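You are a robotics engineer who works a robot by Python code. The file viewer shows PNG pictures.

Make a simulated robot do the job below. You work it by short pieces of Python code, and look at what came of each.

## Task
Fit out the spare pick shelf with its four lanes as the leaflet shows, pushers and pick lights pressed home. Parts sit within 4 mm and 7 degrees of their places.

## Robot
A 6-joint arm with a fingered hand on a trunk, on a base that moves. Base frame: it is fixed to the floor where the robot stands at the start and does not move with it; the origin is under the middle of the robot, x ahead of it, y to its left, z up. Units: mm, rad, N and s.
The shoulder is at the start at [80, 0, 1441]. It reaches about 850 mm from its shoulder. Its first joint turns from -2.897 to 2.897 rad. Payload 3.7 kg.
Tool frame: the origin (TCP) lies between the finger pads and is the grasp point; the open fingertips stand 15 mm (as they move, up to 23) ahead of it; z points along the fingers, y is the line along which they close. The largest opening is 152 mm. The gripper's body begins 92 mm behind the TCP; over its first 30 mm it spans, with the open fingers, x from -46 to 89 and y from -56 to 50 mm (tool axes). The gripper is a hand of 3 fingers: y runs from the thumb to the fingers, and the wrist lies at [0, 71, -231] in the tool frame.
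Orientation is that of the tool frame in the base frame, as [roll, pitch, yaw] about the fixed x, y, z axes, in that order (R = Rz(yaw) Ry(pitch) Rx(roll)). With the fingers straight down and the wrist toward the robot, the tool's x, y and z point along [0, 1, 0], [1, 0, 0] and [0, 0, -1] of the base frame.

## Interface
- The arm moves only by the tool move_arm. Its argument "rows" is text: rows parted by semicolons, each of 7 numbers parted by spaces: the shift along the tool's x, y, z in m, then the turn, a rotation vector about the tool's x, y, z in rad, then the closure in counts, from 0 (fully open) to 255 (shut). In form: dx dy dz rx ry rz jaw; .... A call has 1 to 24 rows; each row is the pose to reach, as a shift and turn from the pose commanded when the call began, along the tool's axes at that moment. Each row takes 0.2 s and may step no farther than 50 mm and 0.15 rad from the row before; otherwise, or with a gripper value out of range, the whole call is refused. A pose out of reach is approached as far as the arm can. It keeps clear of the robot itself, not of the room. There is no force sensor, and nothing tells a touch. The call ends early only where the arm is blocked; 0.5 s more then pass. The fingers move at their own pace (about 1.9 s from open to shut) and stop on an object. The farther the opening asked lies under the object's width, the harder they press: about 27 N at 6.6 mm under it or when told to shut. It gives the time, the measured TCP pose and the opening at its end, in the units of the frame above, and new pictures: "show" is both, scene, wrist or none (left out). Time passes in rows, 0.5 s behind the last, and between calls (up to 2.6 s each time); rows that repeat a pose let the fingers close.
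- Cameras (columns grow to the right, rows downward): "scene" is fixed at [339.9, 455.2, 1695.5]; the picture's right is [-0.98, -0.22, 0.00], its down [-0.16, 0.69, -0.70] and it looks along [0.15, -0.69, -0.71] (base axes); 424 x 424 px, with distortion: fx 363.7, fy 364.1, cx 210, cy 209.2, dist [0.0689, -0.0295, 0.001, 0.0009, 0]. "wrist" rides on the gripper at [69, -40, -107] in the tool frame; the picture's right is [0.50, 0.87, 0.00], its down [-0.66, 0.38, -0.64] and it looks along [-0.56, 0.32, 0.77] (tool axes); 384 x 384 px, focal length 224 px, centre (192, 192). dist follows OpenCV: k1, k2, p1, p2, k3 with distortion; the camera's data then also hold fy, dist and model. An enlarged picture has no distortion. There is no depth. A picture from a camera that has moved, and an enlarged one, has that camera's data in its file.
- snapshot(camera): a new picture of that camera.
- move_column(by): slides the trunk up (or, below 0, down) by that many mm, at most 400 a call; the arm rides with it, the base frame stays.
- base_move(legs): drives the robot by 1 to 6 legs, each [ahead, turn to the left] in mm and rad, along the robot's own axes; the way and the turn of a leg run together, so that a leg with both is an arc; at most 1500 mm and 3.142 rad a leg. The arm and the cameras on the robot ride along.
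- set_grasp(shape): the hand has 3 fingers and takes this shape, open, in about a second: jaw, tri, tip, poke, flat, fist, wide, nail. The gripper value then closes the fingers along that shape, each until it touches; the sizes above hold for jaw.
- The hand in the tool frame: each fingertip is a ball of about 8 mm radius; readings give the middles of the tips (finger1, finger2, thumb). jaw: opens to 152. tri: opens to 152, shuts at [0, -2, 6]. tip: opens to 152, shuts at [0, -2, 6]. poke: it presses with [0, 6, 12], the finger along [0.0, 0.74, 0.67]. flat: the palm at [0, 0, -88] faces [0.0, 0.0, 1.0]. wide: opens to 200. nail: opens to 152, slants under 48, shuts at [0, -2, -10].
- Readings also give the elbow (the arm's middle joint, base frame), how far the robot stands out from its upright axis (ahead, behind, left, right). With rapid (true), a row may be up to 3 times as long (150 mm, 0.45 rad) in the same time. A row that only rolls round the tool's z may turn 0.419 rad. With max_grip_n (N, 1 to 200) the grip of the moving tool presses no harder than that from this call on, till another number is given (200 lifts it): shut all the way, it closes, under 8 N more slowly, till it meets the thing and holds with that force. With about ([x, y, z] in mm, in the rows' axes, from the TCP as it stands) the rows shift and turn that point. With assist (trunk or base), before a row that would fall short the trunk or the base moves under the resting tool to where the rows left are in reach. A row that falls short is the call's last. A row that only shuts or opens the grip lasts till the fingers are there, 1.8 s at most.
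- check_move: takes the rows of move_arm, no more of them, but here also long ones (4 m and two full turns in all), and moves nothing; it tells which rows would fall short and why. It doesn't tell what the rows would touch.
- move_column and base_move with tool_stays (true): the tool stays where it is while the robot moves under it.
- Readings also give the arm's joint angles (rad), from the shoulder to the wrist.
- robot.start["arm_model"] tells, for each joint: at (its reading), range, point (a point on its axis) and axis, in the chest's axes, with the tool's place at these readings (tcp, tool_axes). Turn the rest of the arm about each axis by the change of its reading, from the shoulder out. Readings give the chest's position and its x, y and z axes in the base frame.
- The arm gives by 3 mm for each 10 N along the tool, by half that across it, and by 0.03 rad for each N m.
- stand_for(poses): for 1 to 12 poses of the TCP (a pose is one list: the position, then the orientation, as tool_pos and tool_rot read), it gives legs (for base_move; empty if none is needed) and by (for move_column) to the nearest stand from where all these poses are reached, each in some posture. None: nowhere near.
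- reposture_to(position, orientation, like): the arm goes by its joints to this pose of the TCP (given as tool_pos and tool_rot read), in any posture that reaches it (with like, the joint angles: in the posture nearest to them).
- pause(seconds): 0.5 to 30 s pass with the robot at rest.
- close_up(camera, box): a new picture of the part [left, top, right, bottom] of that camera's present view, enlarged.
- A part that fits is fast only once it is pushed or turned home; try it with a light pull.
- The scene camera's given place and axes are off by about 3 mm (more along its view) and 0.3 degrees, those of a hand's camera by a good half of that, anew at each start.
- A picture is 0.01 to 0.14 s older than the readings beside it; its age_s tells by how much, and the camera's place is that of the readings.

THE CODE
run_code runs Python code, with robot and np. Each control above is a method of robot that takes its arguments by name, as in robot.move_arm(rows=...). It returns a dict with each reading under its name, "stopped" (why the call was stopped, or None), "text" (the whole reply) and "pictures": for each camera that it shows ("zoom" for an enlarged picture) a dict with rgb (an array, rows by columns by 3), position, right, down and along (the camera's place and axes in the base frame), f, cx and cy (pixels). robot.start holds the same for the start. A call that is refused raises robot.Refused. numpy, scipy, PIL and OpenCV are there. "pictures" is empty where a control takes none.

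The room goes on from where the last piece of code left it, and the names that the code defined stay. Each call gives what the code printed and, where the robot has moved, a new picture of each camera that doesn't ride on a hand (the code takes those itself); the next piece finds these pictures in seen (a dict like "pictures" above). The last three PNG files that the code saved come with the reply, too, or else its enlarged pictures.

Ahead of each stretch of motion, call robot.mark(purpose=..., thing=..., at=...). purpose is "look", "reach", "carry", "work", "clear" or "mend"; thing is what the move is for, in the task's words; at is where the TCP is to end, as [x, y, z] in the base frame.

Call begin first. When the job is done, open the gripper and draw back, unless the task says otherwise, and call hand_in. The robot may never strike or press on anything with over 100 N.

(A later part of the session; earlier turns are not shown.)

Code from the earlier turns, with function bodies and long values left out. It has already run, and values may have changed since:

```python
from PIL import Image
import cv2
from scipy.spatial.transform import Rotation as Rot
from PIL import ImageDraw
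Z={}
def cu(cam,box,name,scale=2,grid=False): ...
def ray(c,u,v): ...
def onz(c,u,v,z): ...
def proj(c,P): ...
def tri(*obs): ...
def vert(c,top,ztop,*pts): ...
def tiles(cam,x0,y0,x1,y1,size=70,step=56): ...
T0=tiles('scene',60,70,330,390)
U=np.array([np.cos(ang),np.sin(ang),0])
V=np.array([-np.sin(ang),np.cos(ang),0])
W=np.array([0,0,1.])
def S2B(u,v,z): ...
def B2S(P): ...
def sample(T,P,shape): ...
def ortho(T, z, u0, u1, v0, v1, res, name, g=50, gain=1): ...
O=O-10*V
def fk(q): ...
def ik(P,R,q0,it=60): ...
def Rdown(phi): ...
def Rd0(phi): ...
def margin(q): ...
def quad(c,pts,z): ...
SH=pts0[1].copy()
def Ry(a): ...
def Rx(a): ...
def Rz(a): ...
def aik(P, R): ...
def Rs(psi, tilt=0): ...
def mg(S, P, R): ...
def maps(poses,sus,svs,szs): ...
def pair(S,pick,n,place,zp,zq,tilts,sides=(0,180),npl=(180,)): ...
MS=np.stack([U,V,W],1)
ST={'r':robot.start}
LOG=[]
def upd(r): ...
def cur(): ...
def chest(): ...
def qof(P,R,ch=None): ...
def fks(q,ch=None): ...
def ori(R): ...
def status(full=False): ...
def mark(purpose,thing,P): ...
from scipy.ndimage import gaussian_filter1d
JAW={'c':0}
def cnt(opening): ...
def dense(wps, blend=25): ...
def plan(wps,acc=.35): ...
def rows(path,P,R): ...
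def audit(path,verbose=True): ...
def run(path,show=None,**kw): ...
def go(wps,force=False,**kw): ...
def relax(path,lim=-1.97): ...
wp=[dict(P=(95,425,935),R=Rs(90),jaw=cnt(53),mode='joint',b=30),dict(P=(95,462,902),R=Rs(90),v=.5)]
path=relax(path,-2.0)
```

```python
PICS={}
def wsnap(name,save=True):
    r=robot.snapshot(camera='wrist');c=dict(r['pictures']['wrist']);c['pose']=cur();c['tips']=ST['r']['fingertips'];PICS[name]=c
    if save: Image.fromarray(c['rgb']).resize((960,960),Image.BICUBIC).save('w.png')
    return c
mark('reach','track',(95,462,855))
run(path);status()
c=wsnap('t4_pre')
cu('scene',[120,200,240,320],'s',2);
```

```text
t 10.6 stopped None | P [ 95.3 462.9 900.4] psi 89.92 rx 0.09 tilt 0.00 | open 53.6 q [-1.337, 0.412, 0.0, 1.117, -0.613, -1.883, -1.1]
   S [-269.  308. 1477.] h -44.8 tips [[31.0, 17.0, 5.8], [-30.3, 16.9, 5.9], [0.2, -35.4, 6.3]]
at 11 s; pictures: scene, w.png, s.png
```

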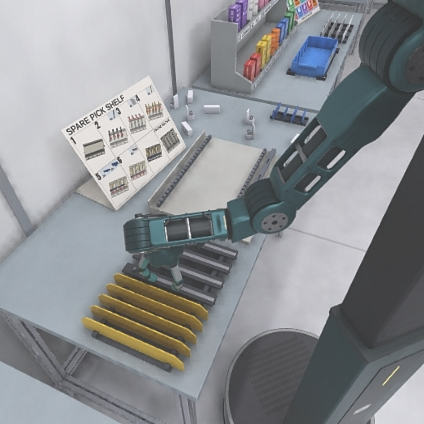

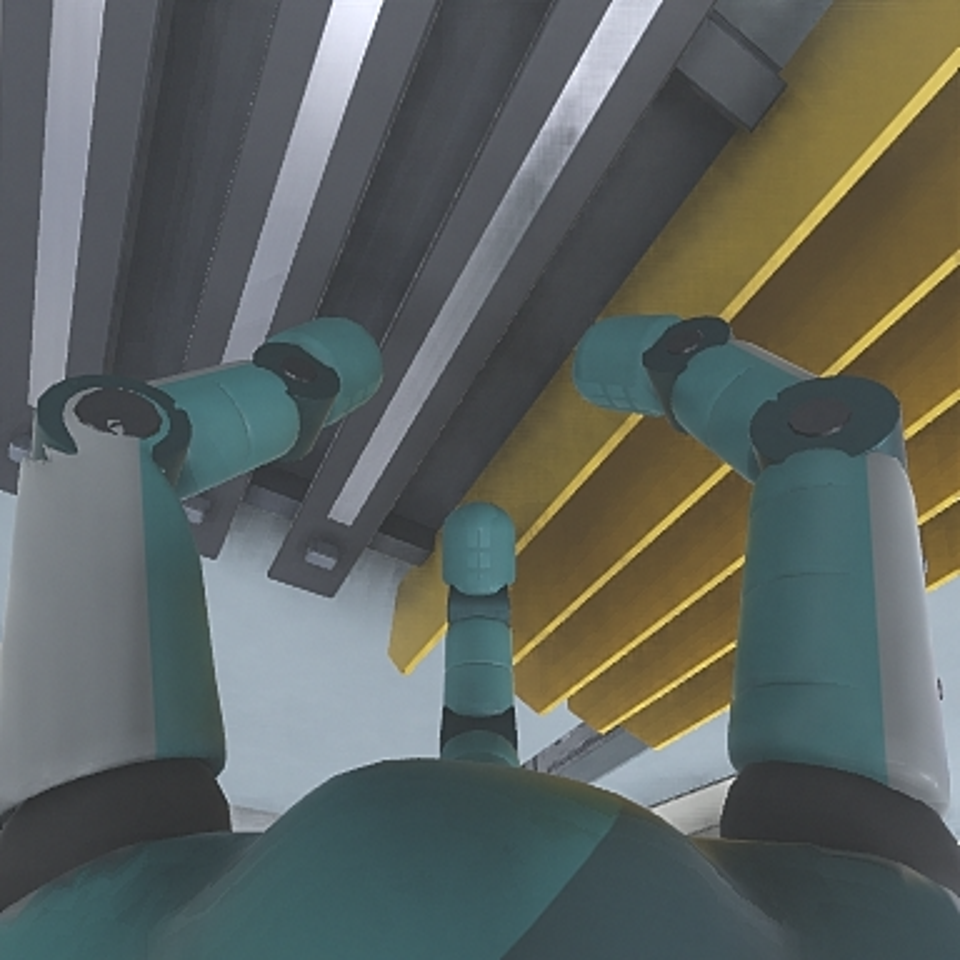

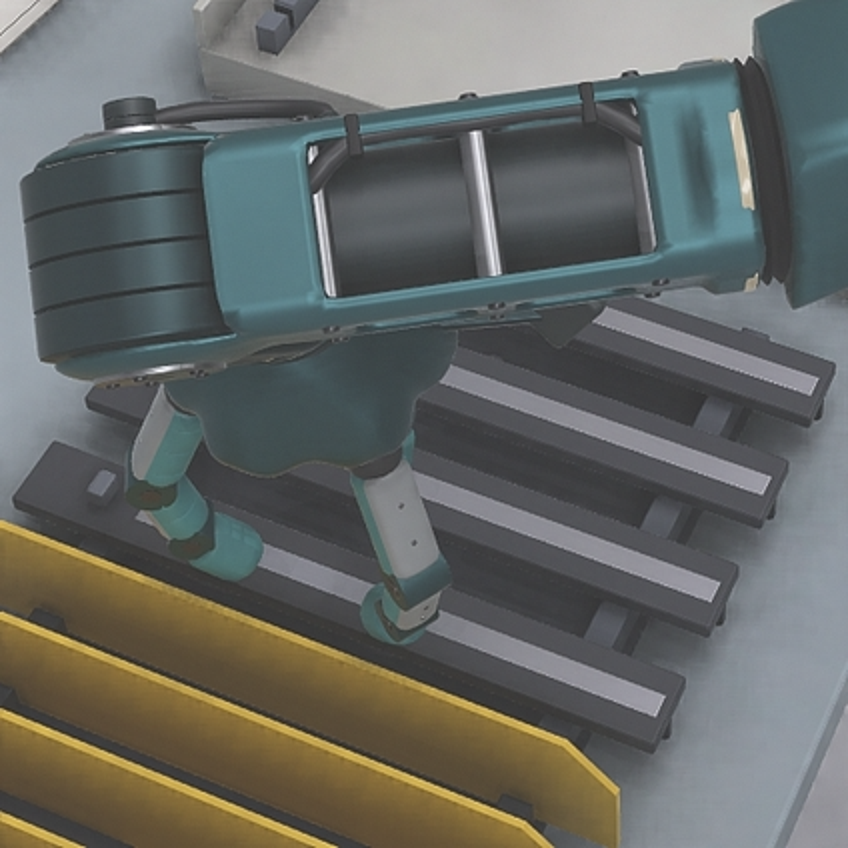

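```python
def totool(c):
    P,R=c['pose'];d=dict(c);d['position']=R.T@(B2S(c['position'])-P)
    for k in('right','down','along'):d[k]=R.T@MS.T@np.array(c[k])
    return d
ct=totool(c);ct['scale']=2.5
print({k:np.round(ct[k],3) for k in('position','right','down','along')})
def onplane(c,u,v,n,d0):
    o,d=ray(c,u,v);n=np.array(n,float);return o+d*(d0-o@n)/(d@n)
print('DIP',onplane(ct,297,368,(1,0,0),8).round(1),'PIP',onplane(ct,117,410,(1,0,0),9).round(1))
print('tips px',proj(ct,np.array(c['tips'])).round())
def wtiles(c,size=96):
    T=[]
    for x in range(0,384-size+1,72):
        for y in range(0,384-size+1,72):
            T.append(dict(robot.close_up(camera='wrist',box=[x,y,x+size,y+size])['pictures']['zoom']))
    c['T']=T;return T
TW=wtiles(c)
cu('wrist',[90,170,190,270],'w1',2.4)
cu('wrist',[90,100,290,300],'w2',2.4)
cu('scene',[120,215,180,280],'s3',2);
```

```text
{'position': array([  65.793,  -39.504, -107.937]), 'right': array([0.499, 0.867, 0.002]), 'down': array([-0.662,  0.382, -0.645]), 'along': array([-0.56 ,  0.321,  0.764])}
DIP [  8.  -43.5 -20.4] PIP [  9.  -60.1 -47.9]
tips px [[624. 351.]
 [485. 522.]
 [351. 352.]]
at 11 s; pictures: w1.png, w2.png, s3.png
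```

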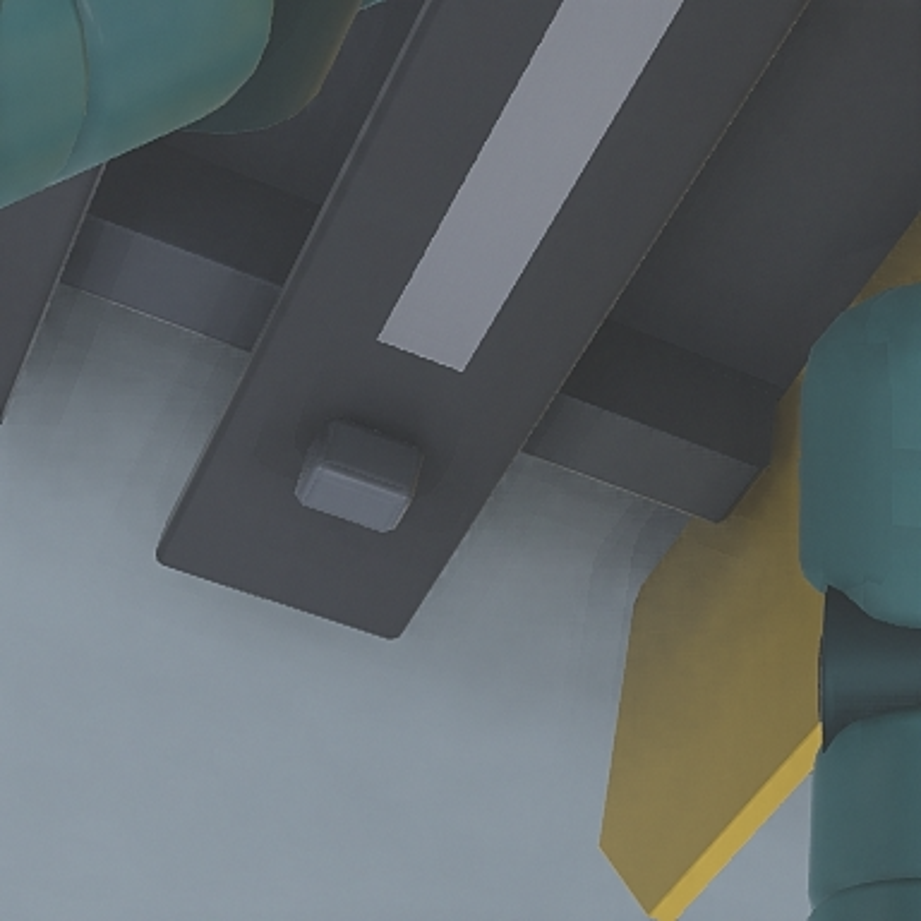

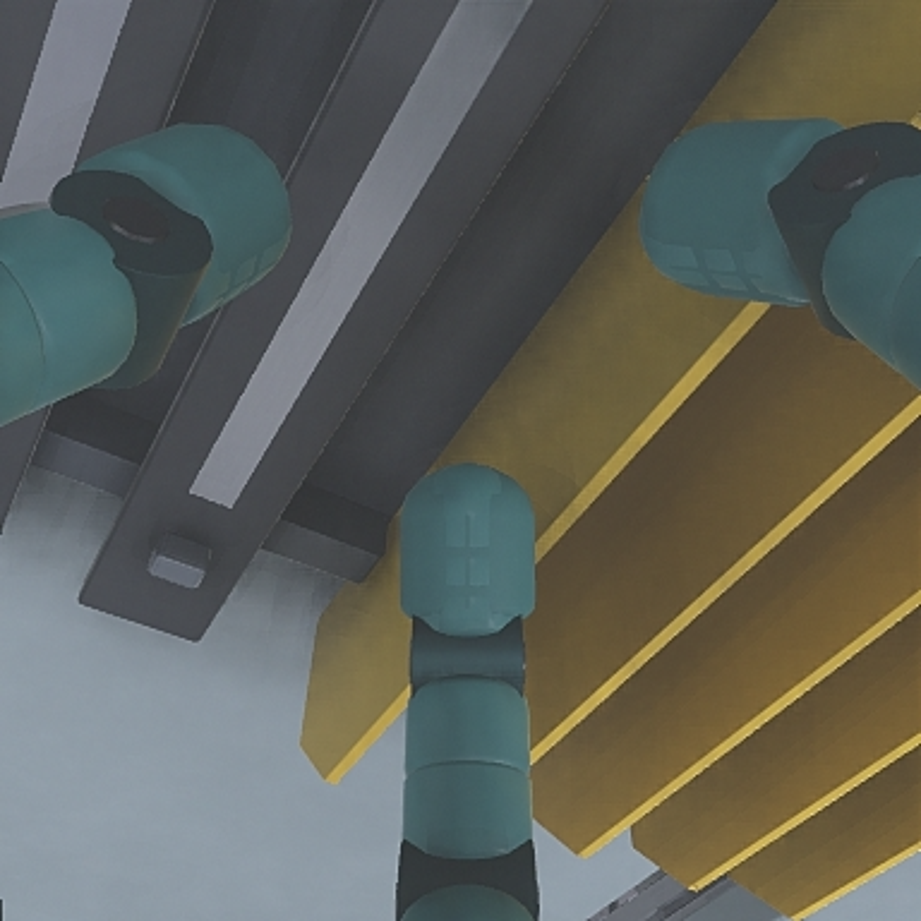

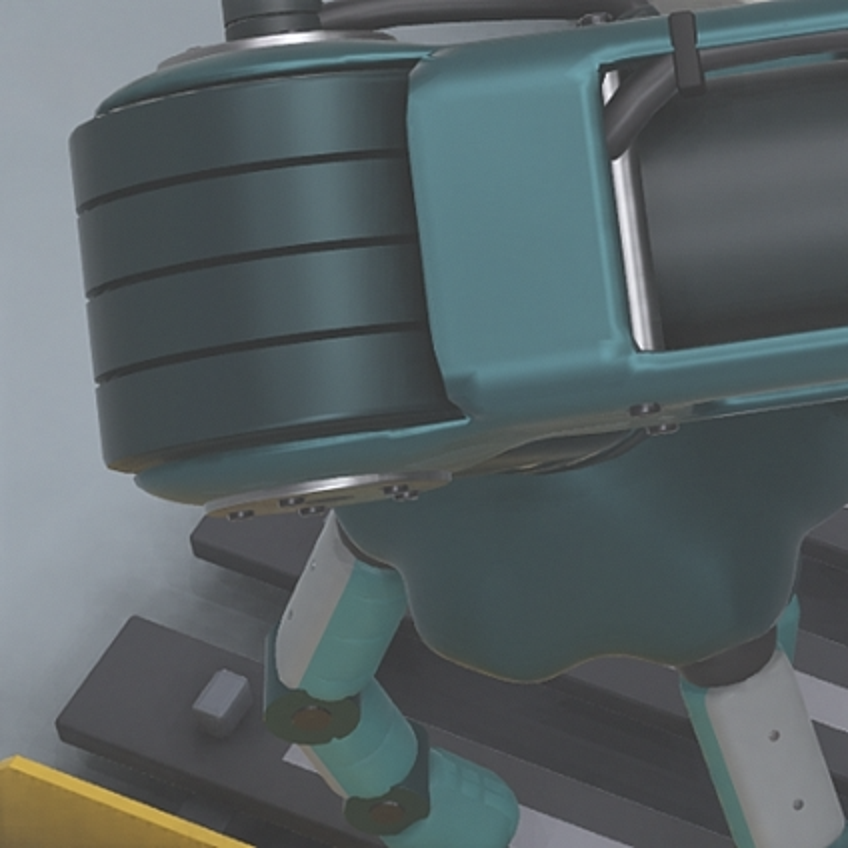

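```python
al=np.array([-0.56,0.32,0.77]);
# nominal axes by symmetry (camera looks at the tool axis)
rt=np.array([.5,np.sqrt(3)/2,0]);el=np.radians(40.0)
al=np.array([-np.sqrt(3)/2*np.sin(el),.5*np.sin(el),np.cos(el)]);dn=np.cross(al,rt)
print(al,dn)
HE={'p':np.array([69.28,-40,-107.]),'R':np.stack([rt,dn,al],1)}
def wcam(z,pose):
    P,R=pose;d=dict(z);d['position']=S2B(*(P+R@HE['p']));M=MS@R@HE['R']
    d['right'],d['down'],d['along']=M.T; return d
def tcam(z):
    d=dict(z);d['position']=HE['p'];d['right'],d['down'],d['along']=HE['R'].T;return d
def fixc(z):
    z=dict(z);z['cx']-=.5;z['cy']-=.5;return z
ct=tcam(fixc(c));ct['scale']=2.5
print('DIP',onplane(ct,297,368,(1,0,0),8).round(1),'PIP',onplane(ct,117,410,(1,0,0),9).round(1))
print('tips px',proj(tcam(Z['w2']),np.array(c['tips'])).round())
w1=wcam(Z['w1'],c['pose']);s3=Z['s3']
for nm,a,b in [('trk corner -v',(156,558),(134,614)),('trk corner +v',(396,641),(54,720)),('stud top',(350,500),(222,690)),('strip +v',(464,372),(283,759))]:
    P,e=tri((w1,*a),(s3,*b));print(nm,B2S(P).round(1),e)
for z in (847,850,853):
    print(z,[B2S(onz(w1,*q,z)).round(1) for q in [(156,558),(396,641),(377,341),(464,372)]])
TWc=[wcam(t,c['pose']) for t in TW]
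ortho(TWc,850,-20,250,330,530,4,'a',g=10,gain=1.3);
```

```text
[-0.5566704   0.3213938   0.76604444] [-0.66341395  0.38302222 -0.64278761]
DIP [  8.  -43.8 -13.8] PIP [  9.  -61.6 -43.1]
tips px [[718. 217.]
 [467. 523.]
 [222. 219.]]
trk corner -v [237.2 437.1 846.1] [0.4, 0.4]
trk corner +v [238.3 467.6 845.5] [0.6, 0.6]
stud top [204.1 451.9 855.6] [0.7, 0.7]
strip +v [187.4 457.3 847.4] [1.1, 1.1]
847 [array([236.5, 436.8, 847. ]), array([237.1, 466.9, 847. ]), array([189.5, 447.2, 847. ]), array([189.2, 457. , 847. ])]
850 [array([232.5, 436.6, 850. ]), array([233.1, 466.1, 850. ]), array([186.4, 446.7, 850. ]), array([186.1, 456.4, 850. ])]
853 [array([228.6, 436.3, 853. ]), array([229.2, 465.3, 853. ]), array([183.4, 446.3, 853. ]), array([183.1, 455.7, 853. ])]
at 11 s; pictures: a.png
```

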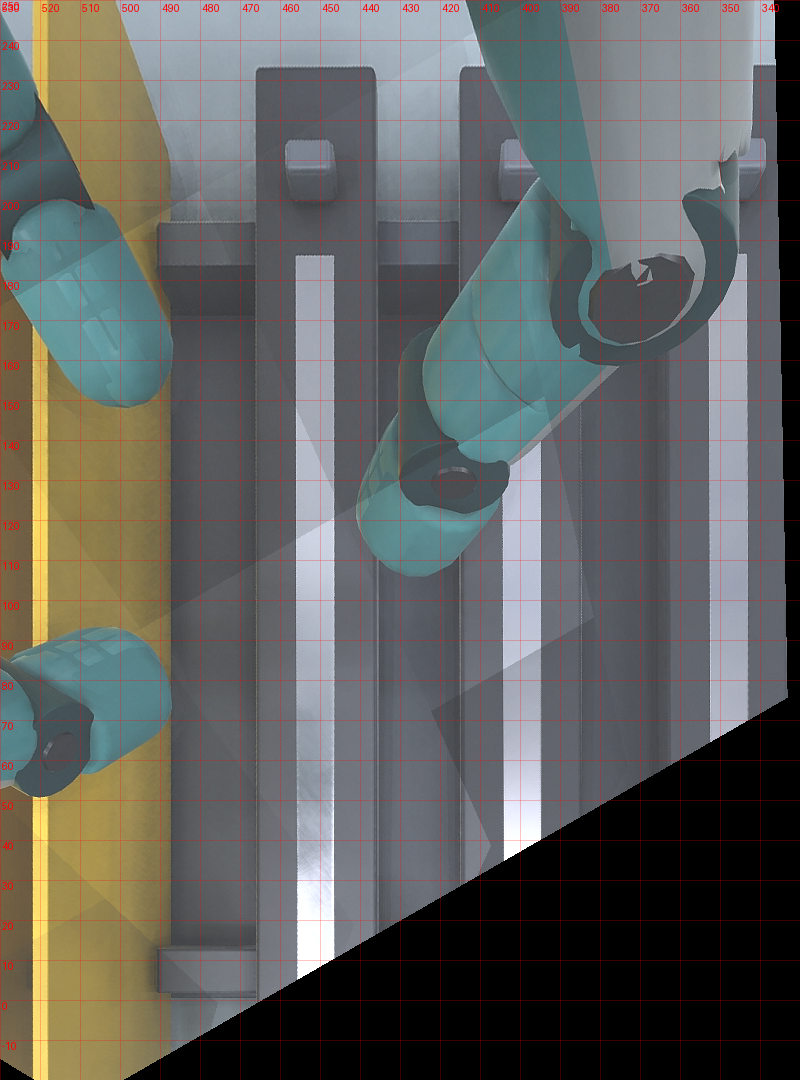

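```python
from scipy.signal import find_peaks
def prof(T,z,u0,u1,v0,v1,axis='v',res=10,thr=1.0,sig=1.5,ch=None):
    if axis=='v': A,B=np.meshgrid(np.arange(v0,v1,1/res),np.linspace(u0,u1,40));UU,VV=B,A
    else: A,B=np.meshgrid(np.arange(u0,u1,1/res),np.linspace(v0,v1,40));UU,VV=A,B
    P=O+UU.reshape(-1,1)*U+VV.reshape(-1,1)*V+z*W
    a=sample(T,P,UU.shape).astype(float)
    g=(a.mean(2) if ch is None else a@np.array(ch))
    g=np.median(gaussian_filter1d(g,sig,axis=1,order=1),axis=0)
    pk,_=find_peaks(np.abs(g),height=thr,distance=4)
    out=[]
    for i in pk:
        y0,y1,y2=np.abs(g[i-1:i+2]);o=.5*(y0-y2)/(y0-2*y1+y2)
        out.append((round(float(A[0,i]+o/res),2),round(float(g[i]),1)))
    return out
print('wrist',prof(TWc,845,60,90,335,530,thr=.8))
print('wrist',prof(TWc,845,10,25,400,530,thr=.8))
print('wrist',prof(TWc,845,175,185,420,480,thr=.8))
print('wrist',prof(TWc,845,220,232,380,480,thr=.8))
print('wrist u',prof(TWc,845,170,250,449,455,'u',thr=.8))
print('scene',prof(T0,845,60,150,270,660,thr=.5,sig=4))
print('scene u',prof(T0,845,-60,250,448,454,'u',thr=.4,sig=4))
```

```text
wrist [(340.51, 12.8), (349.98, 2.1), (350.38, -18.7), (360.43, -2.8), (361.41, -1.5), (363.71, -1.5), (383.33, 2.8), (383.66, -2.2), (384.09, 1.7), (393.94, 13.8), (403.72, -15.1), (413.61, -2.4), (414.61, 4.7), (414.99, -7.0), (416.42, 1.0), (432.16, -1.1), (434.02, -0.9), (435.84, 7.1), (436.31, -6.2), (437.13, 3.8), (447.27, 15.2), (447.76, -1.7), (456.5, 0.8), (457.08, -11.2), (466.7, -2.3), (467.21, 3.7), (467.57, -5.4), (489.45, 4.5)]
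wrist [(435.74, 4.8), (436.2, -3.5), (436.94, 3.7), (447.29, 34.2), (447.75, -3.7), (456.82, -28.8), (466.66, -3.8), (467.21, 3.0), (489.42, 3.3), (521.1, 9.6), (525.08, -24.7), (525.52, 2.3)]
wrist [(435.98, 5.7), (436.51, -3.1), (437.48, 1.3), (446.87, -1.3), (447.34, 17.1), (447.8, -1.4), (456.79, 1.9), (457.24, -17.6), (457.72, 1.8), (467.23, 2.6), (467.65, -6.5)]
wrist [(414.42, -1.5), (414.92, 8.9), (420.7, 0.9), (436.09, -7.5), (436.6, -5.9), (437.58, 1.5), (467.55, 11.1), (468.08, -1.4)]
wrist u [(190.78, 1.9), (191.34, -14.7), (191.91, 1.8), (204.96, 0.8), (205.7, 1.2), (212.01, 1.5), (212.62, -1.4), (213.78, 5.5), (214.5, -2.1), (221.09, -6.8), (221.73, 0.9), (239.19, -1.2), (239.92, 11.1), (240.58, -1.8)]
scene [(274.24, -4.1), (284.12, 4.9), (293.15, 0.7), (294.31, -5.5), (304.94, -1.2), (310.85, -0.7), (328.1, 1.7), (338.4, 5.0), (347.3, 0.5), (348.55, -5.4), (359.1, -1.2), (359.98, -1.0), (364.62, -0.5), (382.33, 1.4), (392.68, 5.2), (402.82, -5.7), (413.43, -1.5), (436.62, 1.3), (446.95, 5.3), (457.03, -6.1), (467.57, -1.5), (477.23, -0.6), (478.44, 10.8), (479.65, -0.8), (481.66, -5.7), (512.08, -1.5), (514.23, 11.0), (515.4, -0.6), (517.42, -5.7), (545.45, -1.4), (550.03, 10.8), (551.19, -0.6), (553.23, -6.0), (578.69, -0.7), (585.88, 10.6), (587.02, -0.5), (589.07, -6.1), (611.93, -0.6), (621.71, 10.5), (624.88, -3.4), (643.91, -0.6), (645.32, -3.2), (658.86, -1.4), (659.63, 1.2)]
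scene u [(-49.69, -0.5), (-41.71, -3.5), (-39.58, 1.2), (-36.32, 9.1), (-35.31, -1.0), (187.73, -5.3), (201.49, 0.9), (205.29, 3.5), (212.71, -3.3), (213.99, 0.4), (236.82, -0.6), (237.93, 6.0)]
at 11 s; pictures: none, as the robot has not moved
```

```python
RT4=Rx(np.radians(2))@Rs(90)
go([dict(P=(103,460,875),R=RT4,v=.5,b=12),dict(P=(103,460,846.5),v=.3)])
c=wsnap('t4_at');TW=wtiles(c);TWc=[wcam(t,c['pose']) for t in TW]
print('wrist',prof(TWc,843,45,65,380,540,thr=.8))
print('wrist',prof(TWc,843,175,185,420,480,thr=.8))
print('wrist u',prof(TWc,843,170,260,449,455,'u',thr=.8))
cu('scene',[130,240,200,310],'s',2);
```

```text
rows 5 min margin 0.16 at 0 elbow min 0.78 max dq 0.09 zmin 846 end q [-1.31  0.49  0.    0.78 -0.56 -1.63 -0.97]
t 11.8 stopped None | P [104.3 460.5 846.2] psi 90.04 rx -1.92 tilt -0.00 | open 53.3 q [-1.307, 0.485, 0.0, 0.787, -0.564, -1.635, -0.977]
   S [-269.  308. 1477.] h -44.8 tips [[31.0, 17.0, 5.8], [-30.3, 16.9, 5.9], [0.6, -33.5, 5.8]]
wrist [(384.12, 2.7), (393.95, 14.1), (403.63, -17.8), (413.69, -2.4), (414.9, -4.5), (415.7, 1.3), (416.95, 1.0), (433.65, -1.2), (434.79, -0.9), (435.31, -0.8), (436.07, 1.1), (436.64, 0.8), (437.0, -1.8), (437.94, 4.5), (448.31, 18.9), (448.73, -5.0), (457.53, 0.9), (458.02, -8.3), (467.71, -2.5), (468.43, -1.8)]
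wrist [(436.39, 4.0), (437.0, 0.8), (437.4, -1.4), (438.49, 1.3), (448.49, 17.0), (448.92, -1.2), (458.07, 1.7), (458.5, -19.6), (458.91, 1.4), (468.33, 3.7), (468.7, -8.5)]
wrist u [(194.3, 2.8), (194.84, -14.9), (195.4, 1.6), (220.47, -0.8), (221.83, 3.5), (222.8, -1.2), (229.37, 1.2), (229.97, -6.4), (242.77, -1.8), (243.48, 14.2), (244.18, -2.3)]
at 12 s; pictures: scene, w.png, s.png
```

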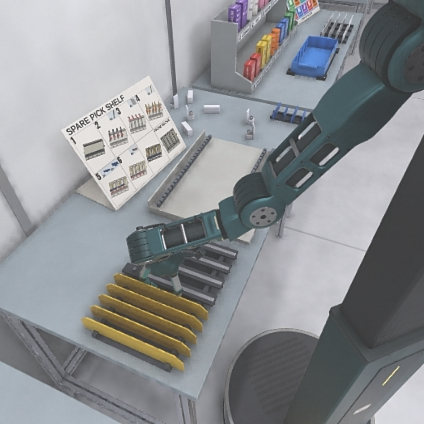

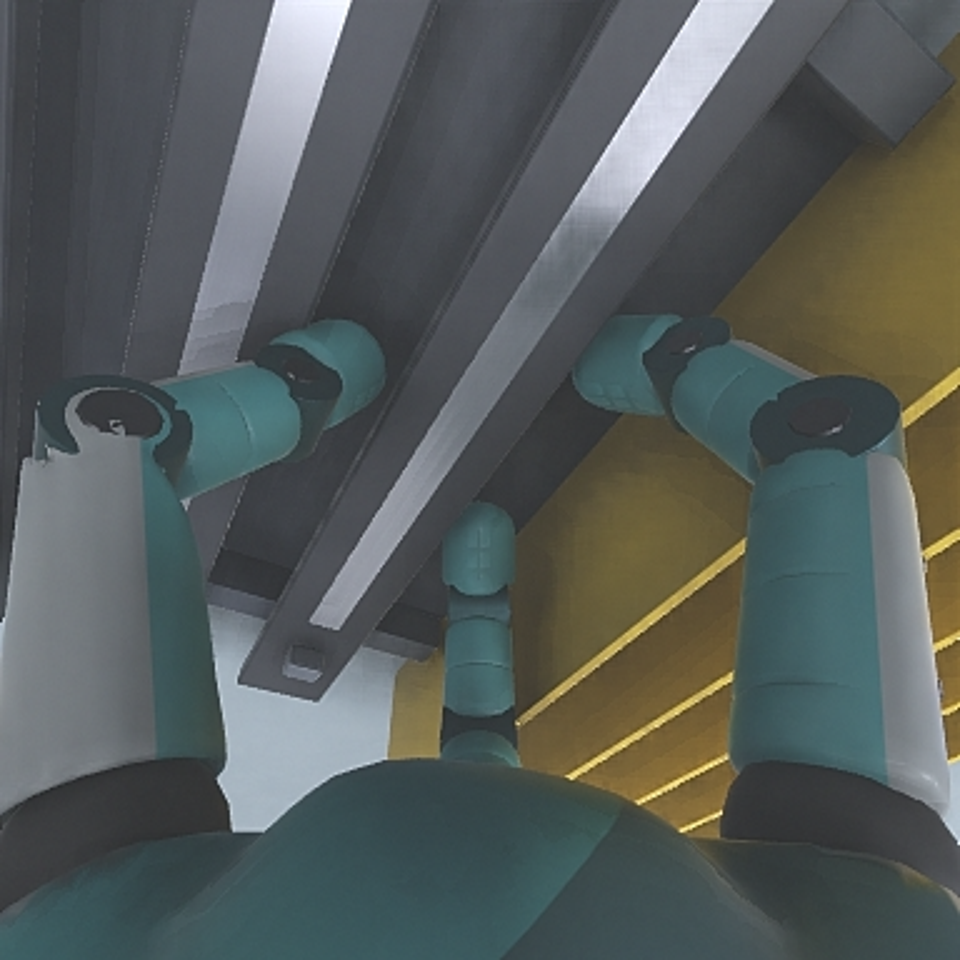

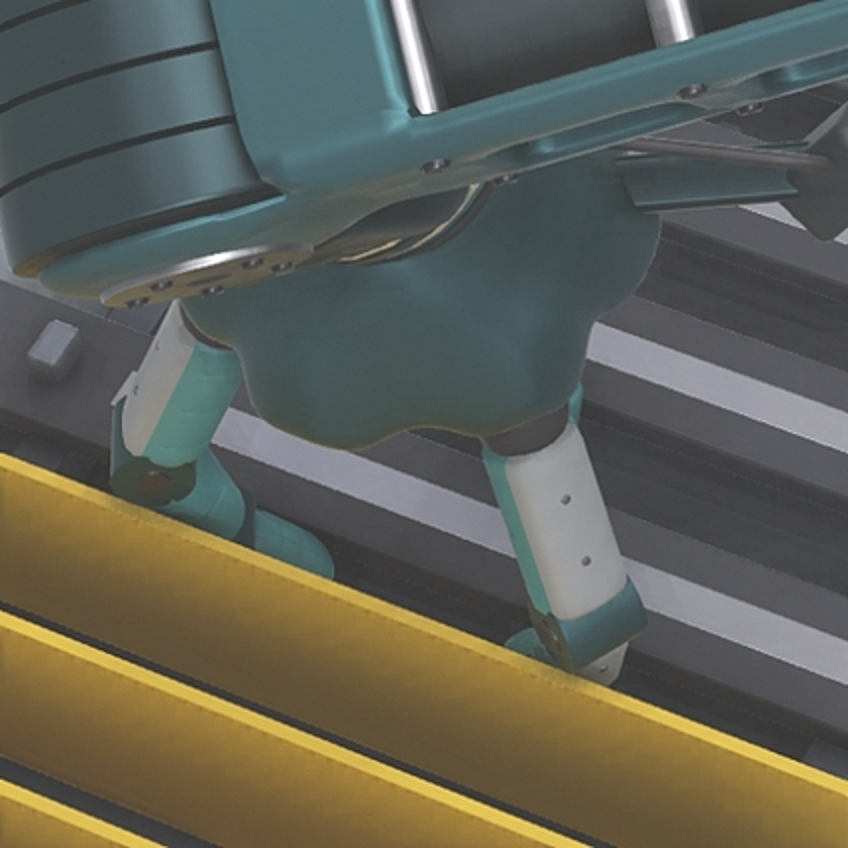

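```python
def grip(c,**kw):
    r=upd(robot.move_arm(rows='0 0 0 0 0 0 %d'%c,**kw));JAW['c']=c;status();return r
grip(255,max_grip_n=20)
c=wsnap('t4_grip')
```

```text
t 12.7 stopped None | P [104.4 460.8 846.3] psi 90.16 rx -1.92 tilt 0.11 | open 43.0 q [-1.307, 0.483, 0.0, 0.791, -0.564, -1.635, -0.977]
   S [-269.  308. 1477.] h -44.8 tips [[26.5, 13.8, 5.6], [-25.0, 14.2, 7.1], [-0.3, -31.9, 6.1]]
at 13 s; pictures: scene, w.png
```

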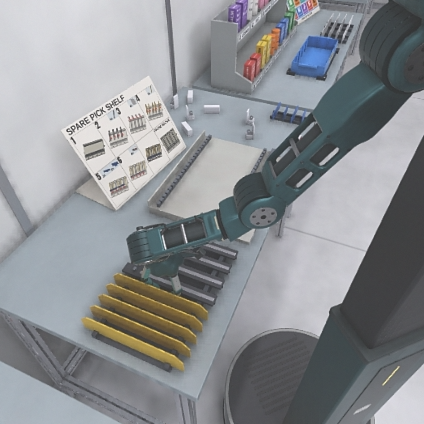

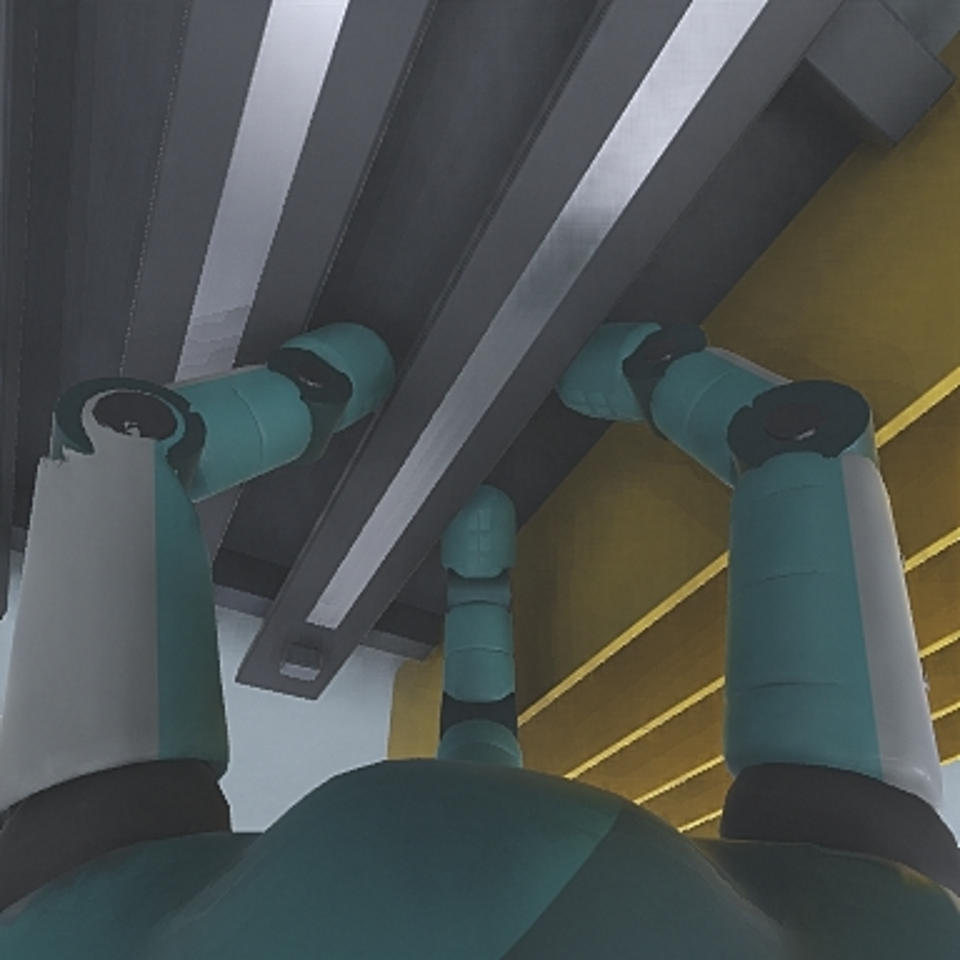

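```python
mark('carry','track',(155,167,874))
go([dict(P=(104.4,460.8,868),R=RT4,v=.35,b=3),dict(P=(106,455,915),v=.7,b=22),dict(P=(150,190,917),b=20),dict(P=(155,167,908),v=.5)])
c=wsnap('t4_hover');TW=wtiles(c);TWc=[wcam(t,c['pose']) for t in TW]
cu('scene',[140,150,270,280],'s',2);
cu('wrist',[70,200,190,320],'w1',2.4);
```

```text
rows 12 min margin 0.12 at 3 elbow min 0.83 max dq 0.14 zmin 854 end q [-0.6   0.42  0.    1.15 -0.66 -1.45 -1.71]
t 15.6 stopped None | P [154.5 165.3 907.3] psi 89.92 rx -2.15 tilt -0.06 | open 39.6 q [-0.593, 0.415, 0.0, 1.15, -0.651, -1.454, -1.717]
   S [-269.  307. 1477.] h -44.8 tips [[14.4, 8.2, 1.3], [-12.9, 8.1, 3.2], [0.0, -34.0, 7.0]]
at 16 s; pictures: scene, w.png, s.png, w1.png
```

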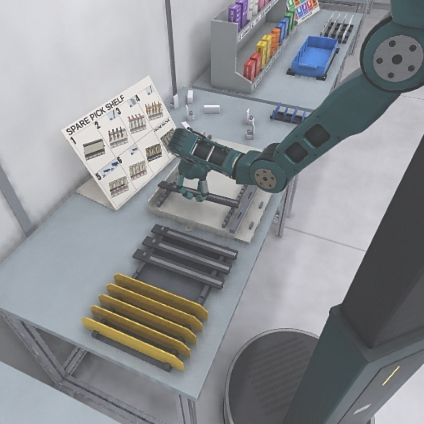

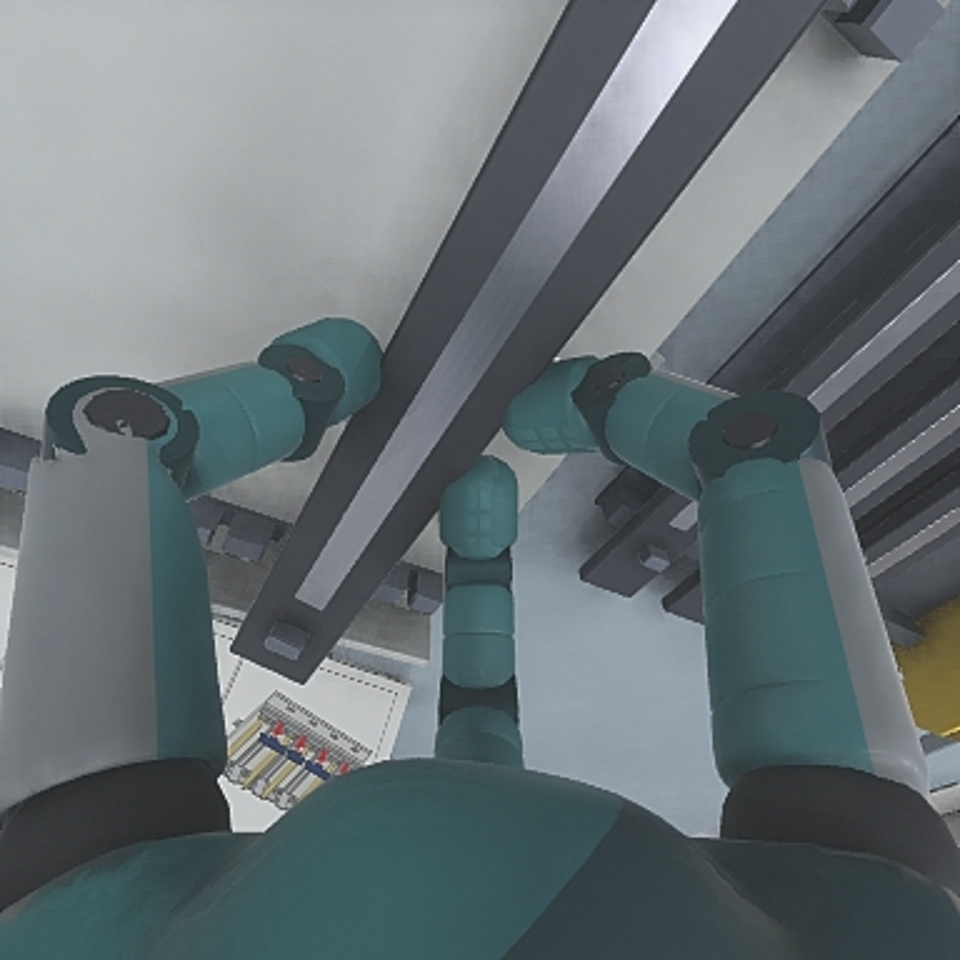

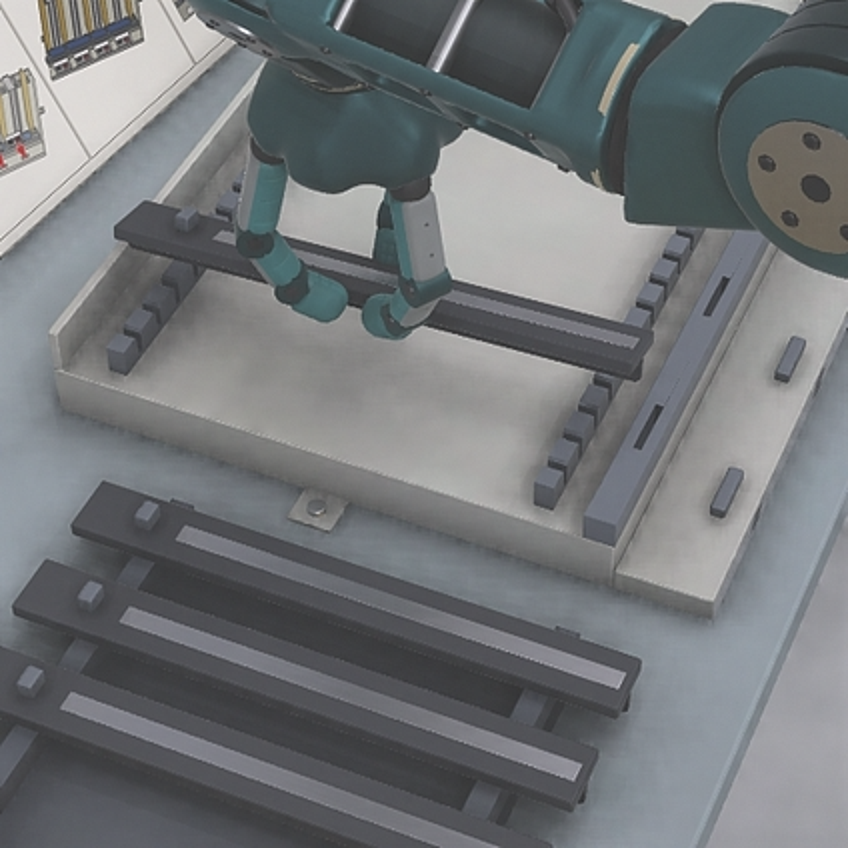

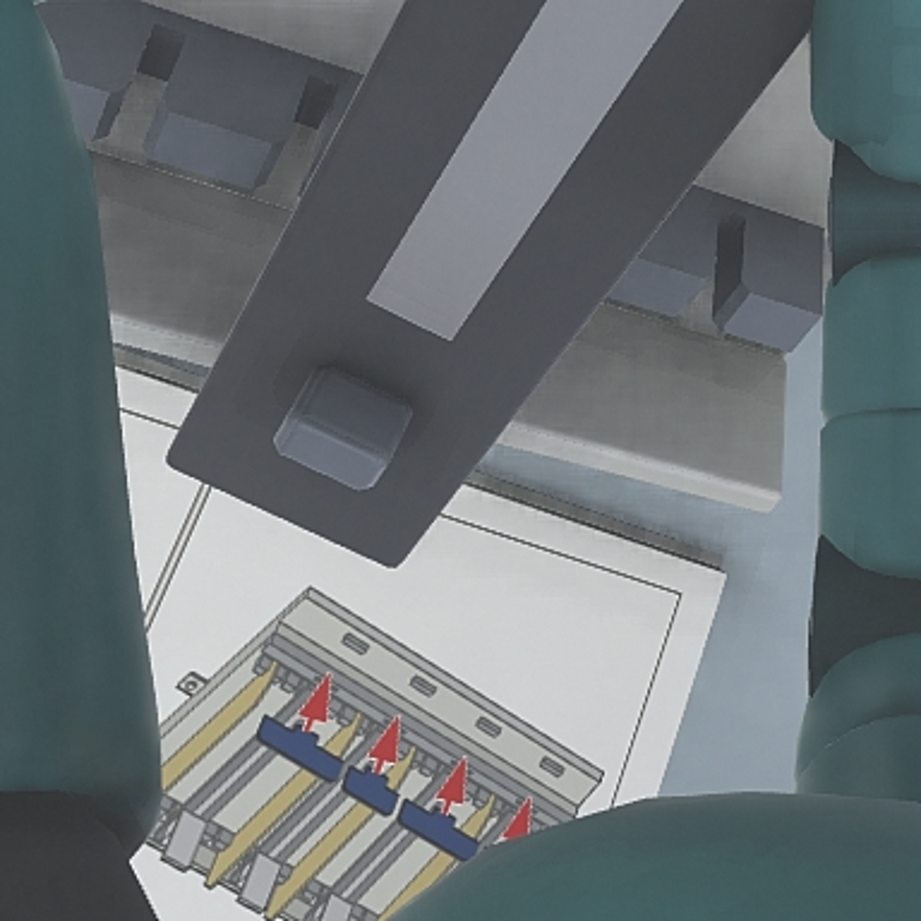

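```python
from scipy.optimize import least_squares
from scipy.ndimage import map_coordinates
def stitch(c,K=4):
    if 'T' not in c: wtiles(c)
    base=c['rgb'].astype(np.float32);N=384*K
    acc=np.zeros((N,N,3),np.float32);wt=np.zeros((N,N,1),np.float32)
    f=c['f']*K;c0=192*K
    for t in c['T']:
        s=f/t['f'];x0=c0-t['cx']*s;y0=c0-t['cy']*s
        M=np.float32([[s,0,x0+.5*s-.5],[0,s,y0+.5*s-.5]])
        im=t['rgb'].astype(np.float32);n=im.shape[0]
        xb,yb=int(round(x0/K)),int(round(y0/K));nb=int(round(n*s/K))
        sm=cv2.resize(im,(nb,nb),interpolation=cv2.INTER_AREA);bb=base[yb:yb+nb,xb:xb+nb]
        im=im*(bb.mean((0,1))/sm.mean((0,1)))
        r_=np.minimum(np.arange(n)+1,n-np.arange(n)).clip(0,48).astype(np.float32);w_=np.outer(r_,r_)
        acc+=cv2.warpAffine(im*w_[...,None],M,(N,N));wt+=cv2.warpAffine(w_,M,(N,N))[...,None]
    c['big']=(acc/np.maximum(wt,1e-6)).clip(0,255).astype(np.uint8);c['K']=K;del c['T']
    return c['big']
def bigcam(c,frame='shelf'):
    K=c['K'];d=dict(rgb=c['big'],f=c['f']*K,cx=192*K-.5,cy=192*K-.5)
    if frame=='base': return wcam(d,c['pose'])
    P,R=c['pose'] if frame=='shelf' else (np.zeros(3),np.eye(3))
    d['position']=P+R@HE['p'];d['right'],d['down'],d['along']=(R@HE['R']).T;return d
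def tealmask(rgb):
    a=cv2.GaussianBlur(rgb,(0,0),1.5).astype(np.float32)
    m=((a[...,1]-a[...,0])>0.17*a[...,1]+2)&(a[...,2]<a[...,1]*1.12)
    m=cv2.morphologyEx(m.astype(np.uint8),cv2.MORPH_OPEN,np.ones((5,5),np.uint8))
    return cv2.dilate(m,np.ones((11,11),np.uint8))>0
def efit(cam,model,x0,searches=(14,8,4,3),prior=None,n=24,minc=1.0,verbose=True):
    # model(x)-> list of (p0,p1,pol) in the camera's frame; pol: +1 brighter to the image-left of p0->p1... 0 any
    if 'gray' not in cam:
        cam['gray']=cv2.GaussianBlur(cam['rgb'].astype(np.float32),(0,0),1.0);cam['mask']=tealmask(cam['rgb'])
    G=cam['gray'];H_,W_=G.shape[:2];x=np.array(x0,float)
    for S_ in searches:
        obs=[]
        for k,e in enumerate(model(x)):
            a,b=np.array(e[0],float),np.array(e[1],float)
            L=np.linalg.norm(np.diff(proj(cam,np.array([a,b])),axis=0));m=int(np.clip(L/12,2,n))
            ts=(np.arange(m)+.5)/m;P=a+ts[:,None]*(b-a);q=proj(cam,P);q2=proj(cam,P+(b-a)*1e-3)
            for t,p_,p2 in zip(ts,q,q2):
                if not(S_+4<p_[0]<W_-S_-4 and S_+4<p_[1]<H_-S_-4) or cam['mask'][int(p_[1]),int(p_[0])]:continue
                d=(p2-p_)/np.linalg.norm(p2-p_);nn=np.array([d[1],-d[0]]);o=np.arange(-S_-1,S_+1.01,.5)
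                xy=p_[None,None]+o[None,:,None]*nn+np.arange(-3,4)[:,None,None]*d
                pr=np.stack([map_coordinates(G[...,ch],[xy[...,1],xy[...,0]],order=1).mean(0) for ch in range(3)],1)
                gr=np.gradient(pr,axis=0)*2;g=np.sqrt((gr**2).mean(1))
                pol=e[2] if len(e)>2 else 0
                if pol:g=g*(np.sign(gr.sum(1))==pol)
                i=1+np.argmax(g[1:-1]*np.exp(-.5*(o[1:-1]/(1.5*S_))**2))
                if g[i]<minc or g[i]<g[i-1] or g[i]<g[i+1]:continue
                den=g[i-1]-2*g[i]+g[i+1];off=o[i]+(.25*(g[i-1]-g[i+1])/den if den<0 else 0)
                obs.append((k,t,p_+off*nn,nn))
        ks=np.array([o[0] for o in obs]);ts=np.array([o[1] for o in obs]);qs=np.array([o[2] for o in obs]);ns=np.array([o[3] for o in obs])
        def res(x):
            E=model(x);A=np.array([e[0] for e in E],float)[ks];B=np.array([e[1] for e in E],float)[ks]
            r=((proj(cam,A+ts[:,None]*(B-A))-qs)*ns).sum(1)
            return r if prior is None else np.r_[r,(x-np.array(x0))/np.array(prior)]
        s=least_squares(res,x,loss='cauchy',f_scale=max(.7,S_/5));x=s.x
    r=res(x)[:len(obs)];J=s.jac;sd=np.sqrt(np.diag(np.linalg.pinv(J.T@J)))*max(.5,1.48*np.median(np.abs(r)))
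    if verbose: print('fit',x.round(2),'sd',sd.round(2),'n',len(r),'mad %.2f'%np.median(np.abs(r)))
    cam['obs']=qs
    return x
def overlay(cam,edges,name,box=None,size=1000,gain=1.3,color=(255,0,0)):
    rgb=cam['rgb']
    if box is None:
        q=proj(cam,np.array([e[i] for e in edges for i in (0,1)],float));lo=np.clip(q.min(0)-40,0,rgb.shape[0]);hi=np.clip(q.max(0)+40,0,rgb.shape[0]);box=[*lo.astype(int),*hi.astype(int)]
    s=size/max(box[2]-box[0],box[3]-box[1])
    im=Image.fromarray(np.clip(rgb*float(gain),0,255).astype(np.uint8)).crop(box);im=im.resize((int(im.width*s),int(im.height*s)),Image.BICUBIC);d=ImageDraw.Draw(im,'RGBA')
    for e in edges:
        q=(proj(cam,np.array([e[0],e[1]],float))+.5-box[:2])*s-.5;d.line([tuple(q[0]),tuple(q[1])],fill=color+(150,))
    im.save(name+'.png');return box
def xf(edges,t,R): return [(t+R@np.array(e[0],float),t+R@np.array(e[1],float),*e[2:]) for e in edges]
def rv(d): return Rot.from_rotvec(np.radians(d)).as_matrix()
for k in ('t4_pre','t4_at','t4_hover'): stitch(PICS[k])
# track frame: origin at middle of the top face, x toward the rear, z up
def trk_edges(e=48.7,sz=.3,xs=-120):
    return [((xs,5,sz),(138-e-2,5,sz)),((xs,-5,sz),(138-e-2,-5,sz)),((138-e,-4,sz),(138-e,4,sz)),
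            ((137.7,-13,-.3),(137.7,13,-.3)),((xs,14.7,-.3),(135,14.7,-.3))]
ca=bigcam(PICS['t4_at']);cp=bigcam(PICS['t4_pre'])
for cam in (cp,ca):
    x=efit(cam,lambda x:xf(trk_edges(x[6]),x[:3],rv(x[3:6])),[104.5,453,843.5,0,0,0,48.7],prior=[9,9,9,.2,9,9,9],searches=(6,4,3))
ch=bigcam(PICS['t4_hover'])
Image.fromarray(ch['rgb']).save('a.png')
```

```text
fit [ 1.0121e+02  4.5248e+02  8.4418e+02  0.0000e+00 -8.3000e-01 -1.1000e-01
  4.8530e+01] sd [2.1  0.09 0.45 0.1  0.54 0.1  0.93] n 64 mad 0.28
fit [ 9.8610e+01  4.5311e+02  8.4380e+02  0.0000e+00 -1.3900e+00 -3.1000e-01
  4.6500e+01] sd [1.19 0.08 0.24 0.1  0.23 0.08 0.54] n 63 mad 0.32
at 16 s; pictures: a.png
```

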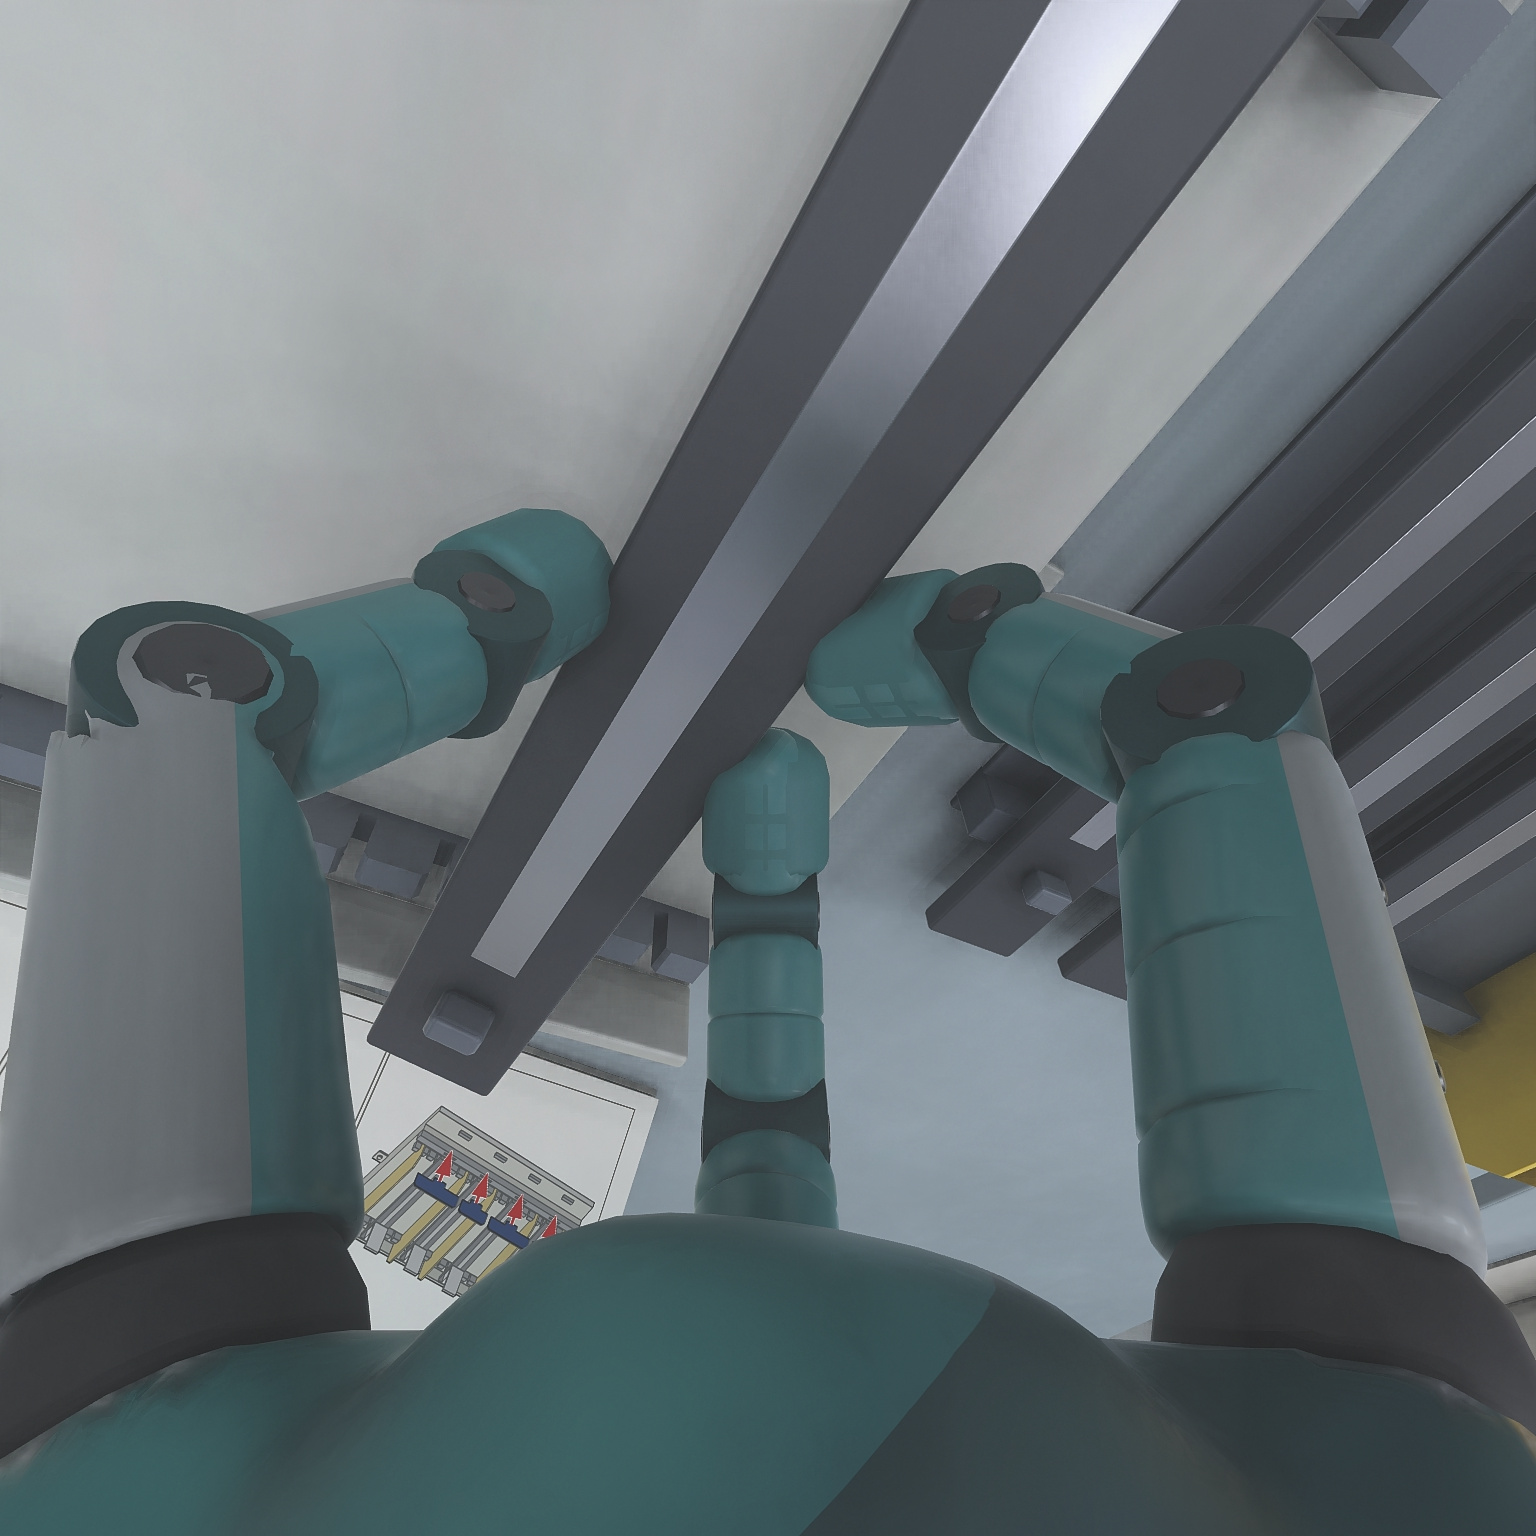

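```python
np.set_printoptions(suppress=True,linewidth=200)
def trk_edges2(e=48.7,sz=.3,xs=-120,left=(-15,-.3)):
    return trk_edges(e,sz,xs)+[((xs,*left),(135,*left))]
def pts_fit(cam,pts,uv,x0,lines=()):
    def res(x):
        R=rv(x[3:6]);r=(proj(cam,x[:3]+np.array(pts,float)@R.T)-np.array(uv)).ravel()
        for a,b,q in lines:
            A,B=proj(cam,x[:3]+np.array([a,b],float)@R.T);d=(B-A)/np.linalg.norm(B-A);r=np.r_[r,np.cross(d,np.array(q)-A)]
        return r
    s=least_squares(res,x0);print('pnp',s.x.round(2),np.abs(s.fun).max().round(1));return s.x
x=pts_fit(ch,[(89.3,-5,.3),(89.3,5,.3),(138,-15,-.3),(138,15,-.3)],[(471,957),(516,978),(366,1042),(490,1097)],[155,152,906,15,0,0],
  [((-50,y,z),(50,y,z),q) for y,z,q in [(-14.7,-.3,(908,0)),(-5,.3,(1053,0)),(5,.3,(1178,0)),(14.7,-.3,(1327,0))]])
mod=lambda x:xf(trk_edges2(left=(-14.7,-.3)),x[:3],rv(x[3:6]))
xt=efit(ch,mod,x,searches=(6,4,3))
ortho([bigcam(PICS['t4_hover'],'base')],864,220,320,80,240,7,'a',g=10,gain=1.3)
ortho([bigcam(PICS['t4_hover'],'base')],864,10,110,150,250,9,'b',g=10,gain=1.3);
cu('scene',[150,170,190,210],'s1',2);
```

```text
pnp [146.63 150.2  909.34  10.52   3.45  -0.16] 7.9
fit [144.99 149.7  910.14  11.97   3.28  -0.36] sd [0.31 0.05 0.16 0.41 0.07 0.03] n 63 mad 0.42
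at 16 s; pictures: a.png, b.png, s1.png
```

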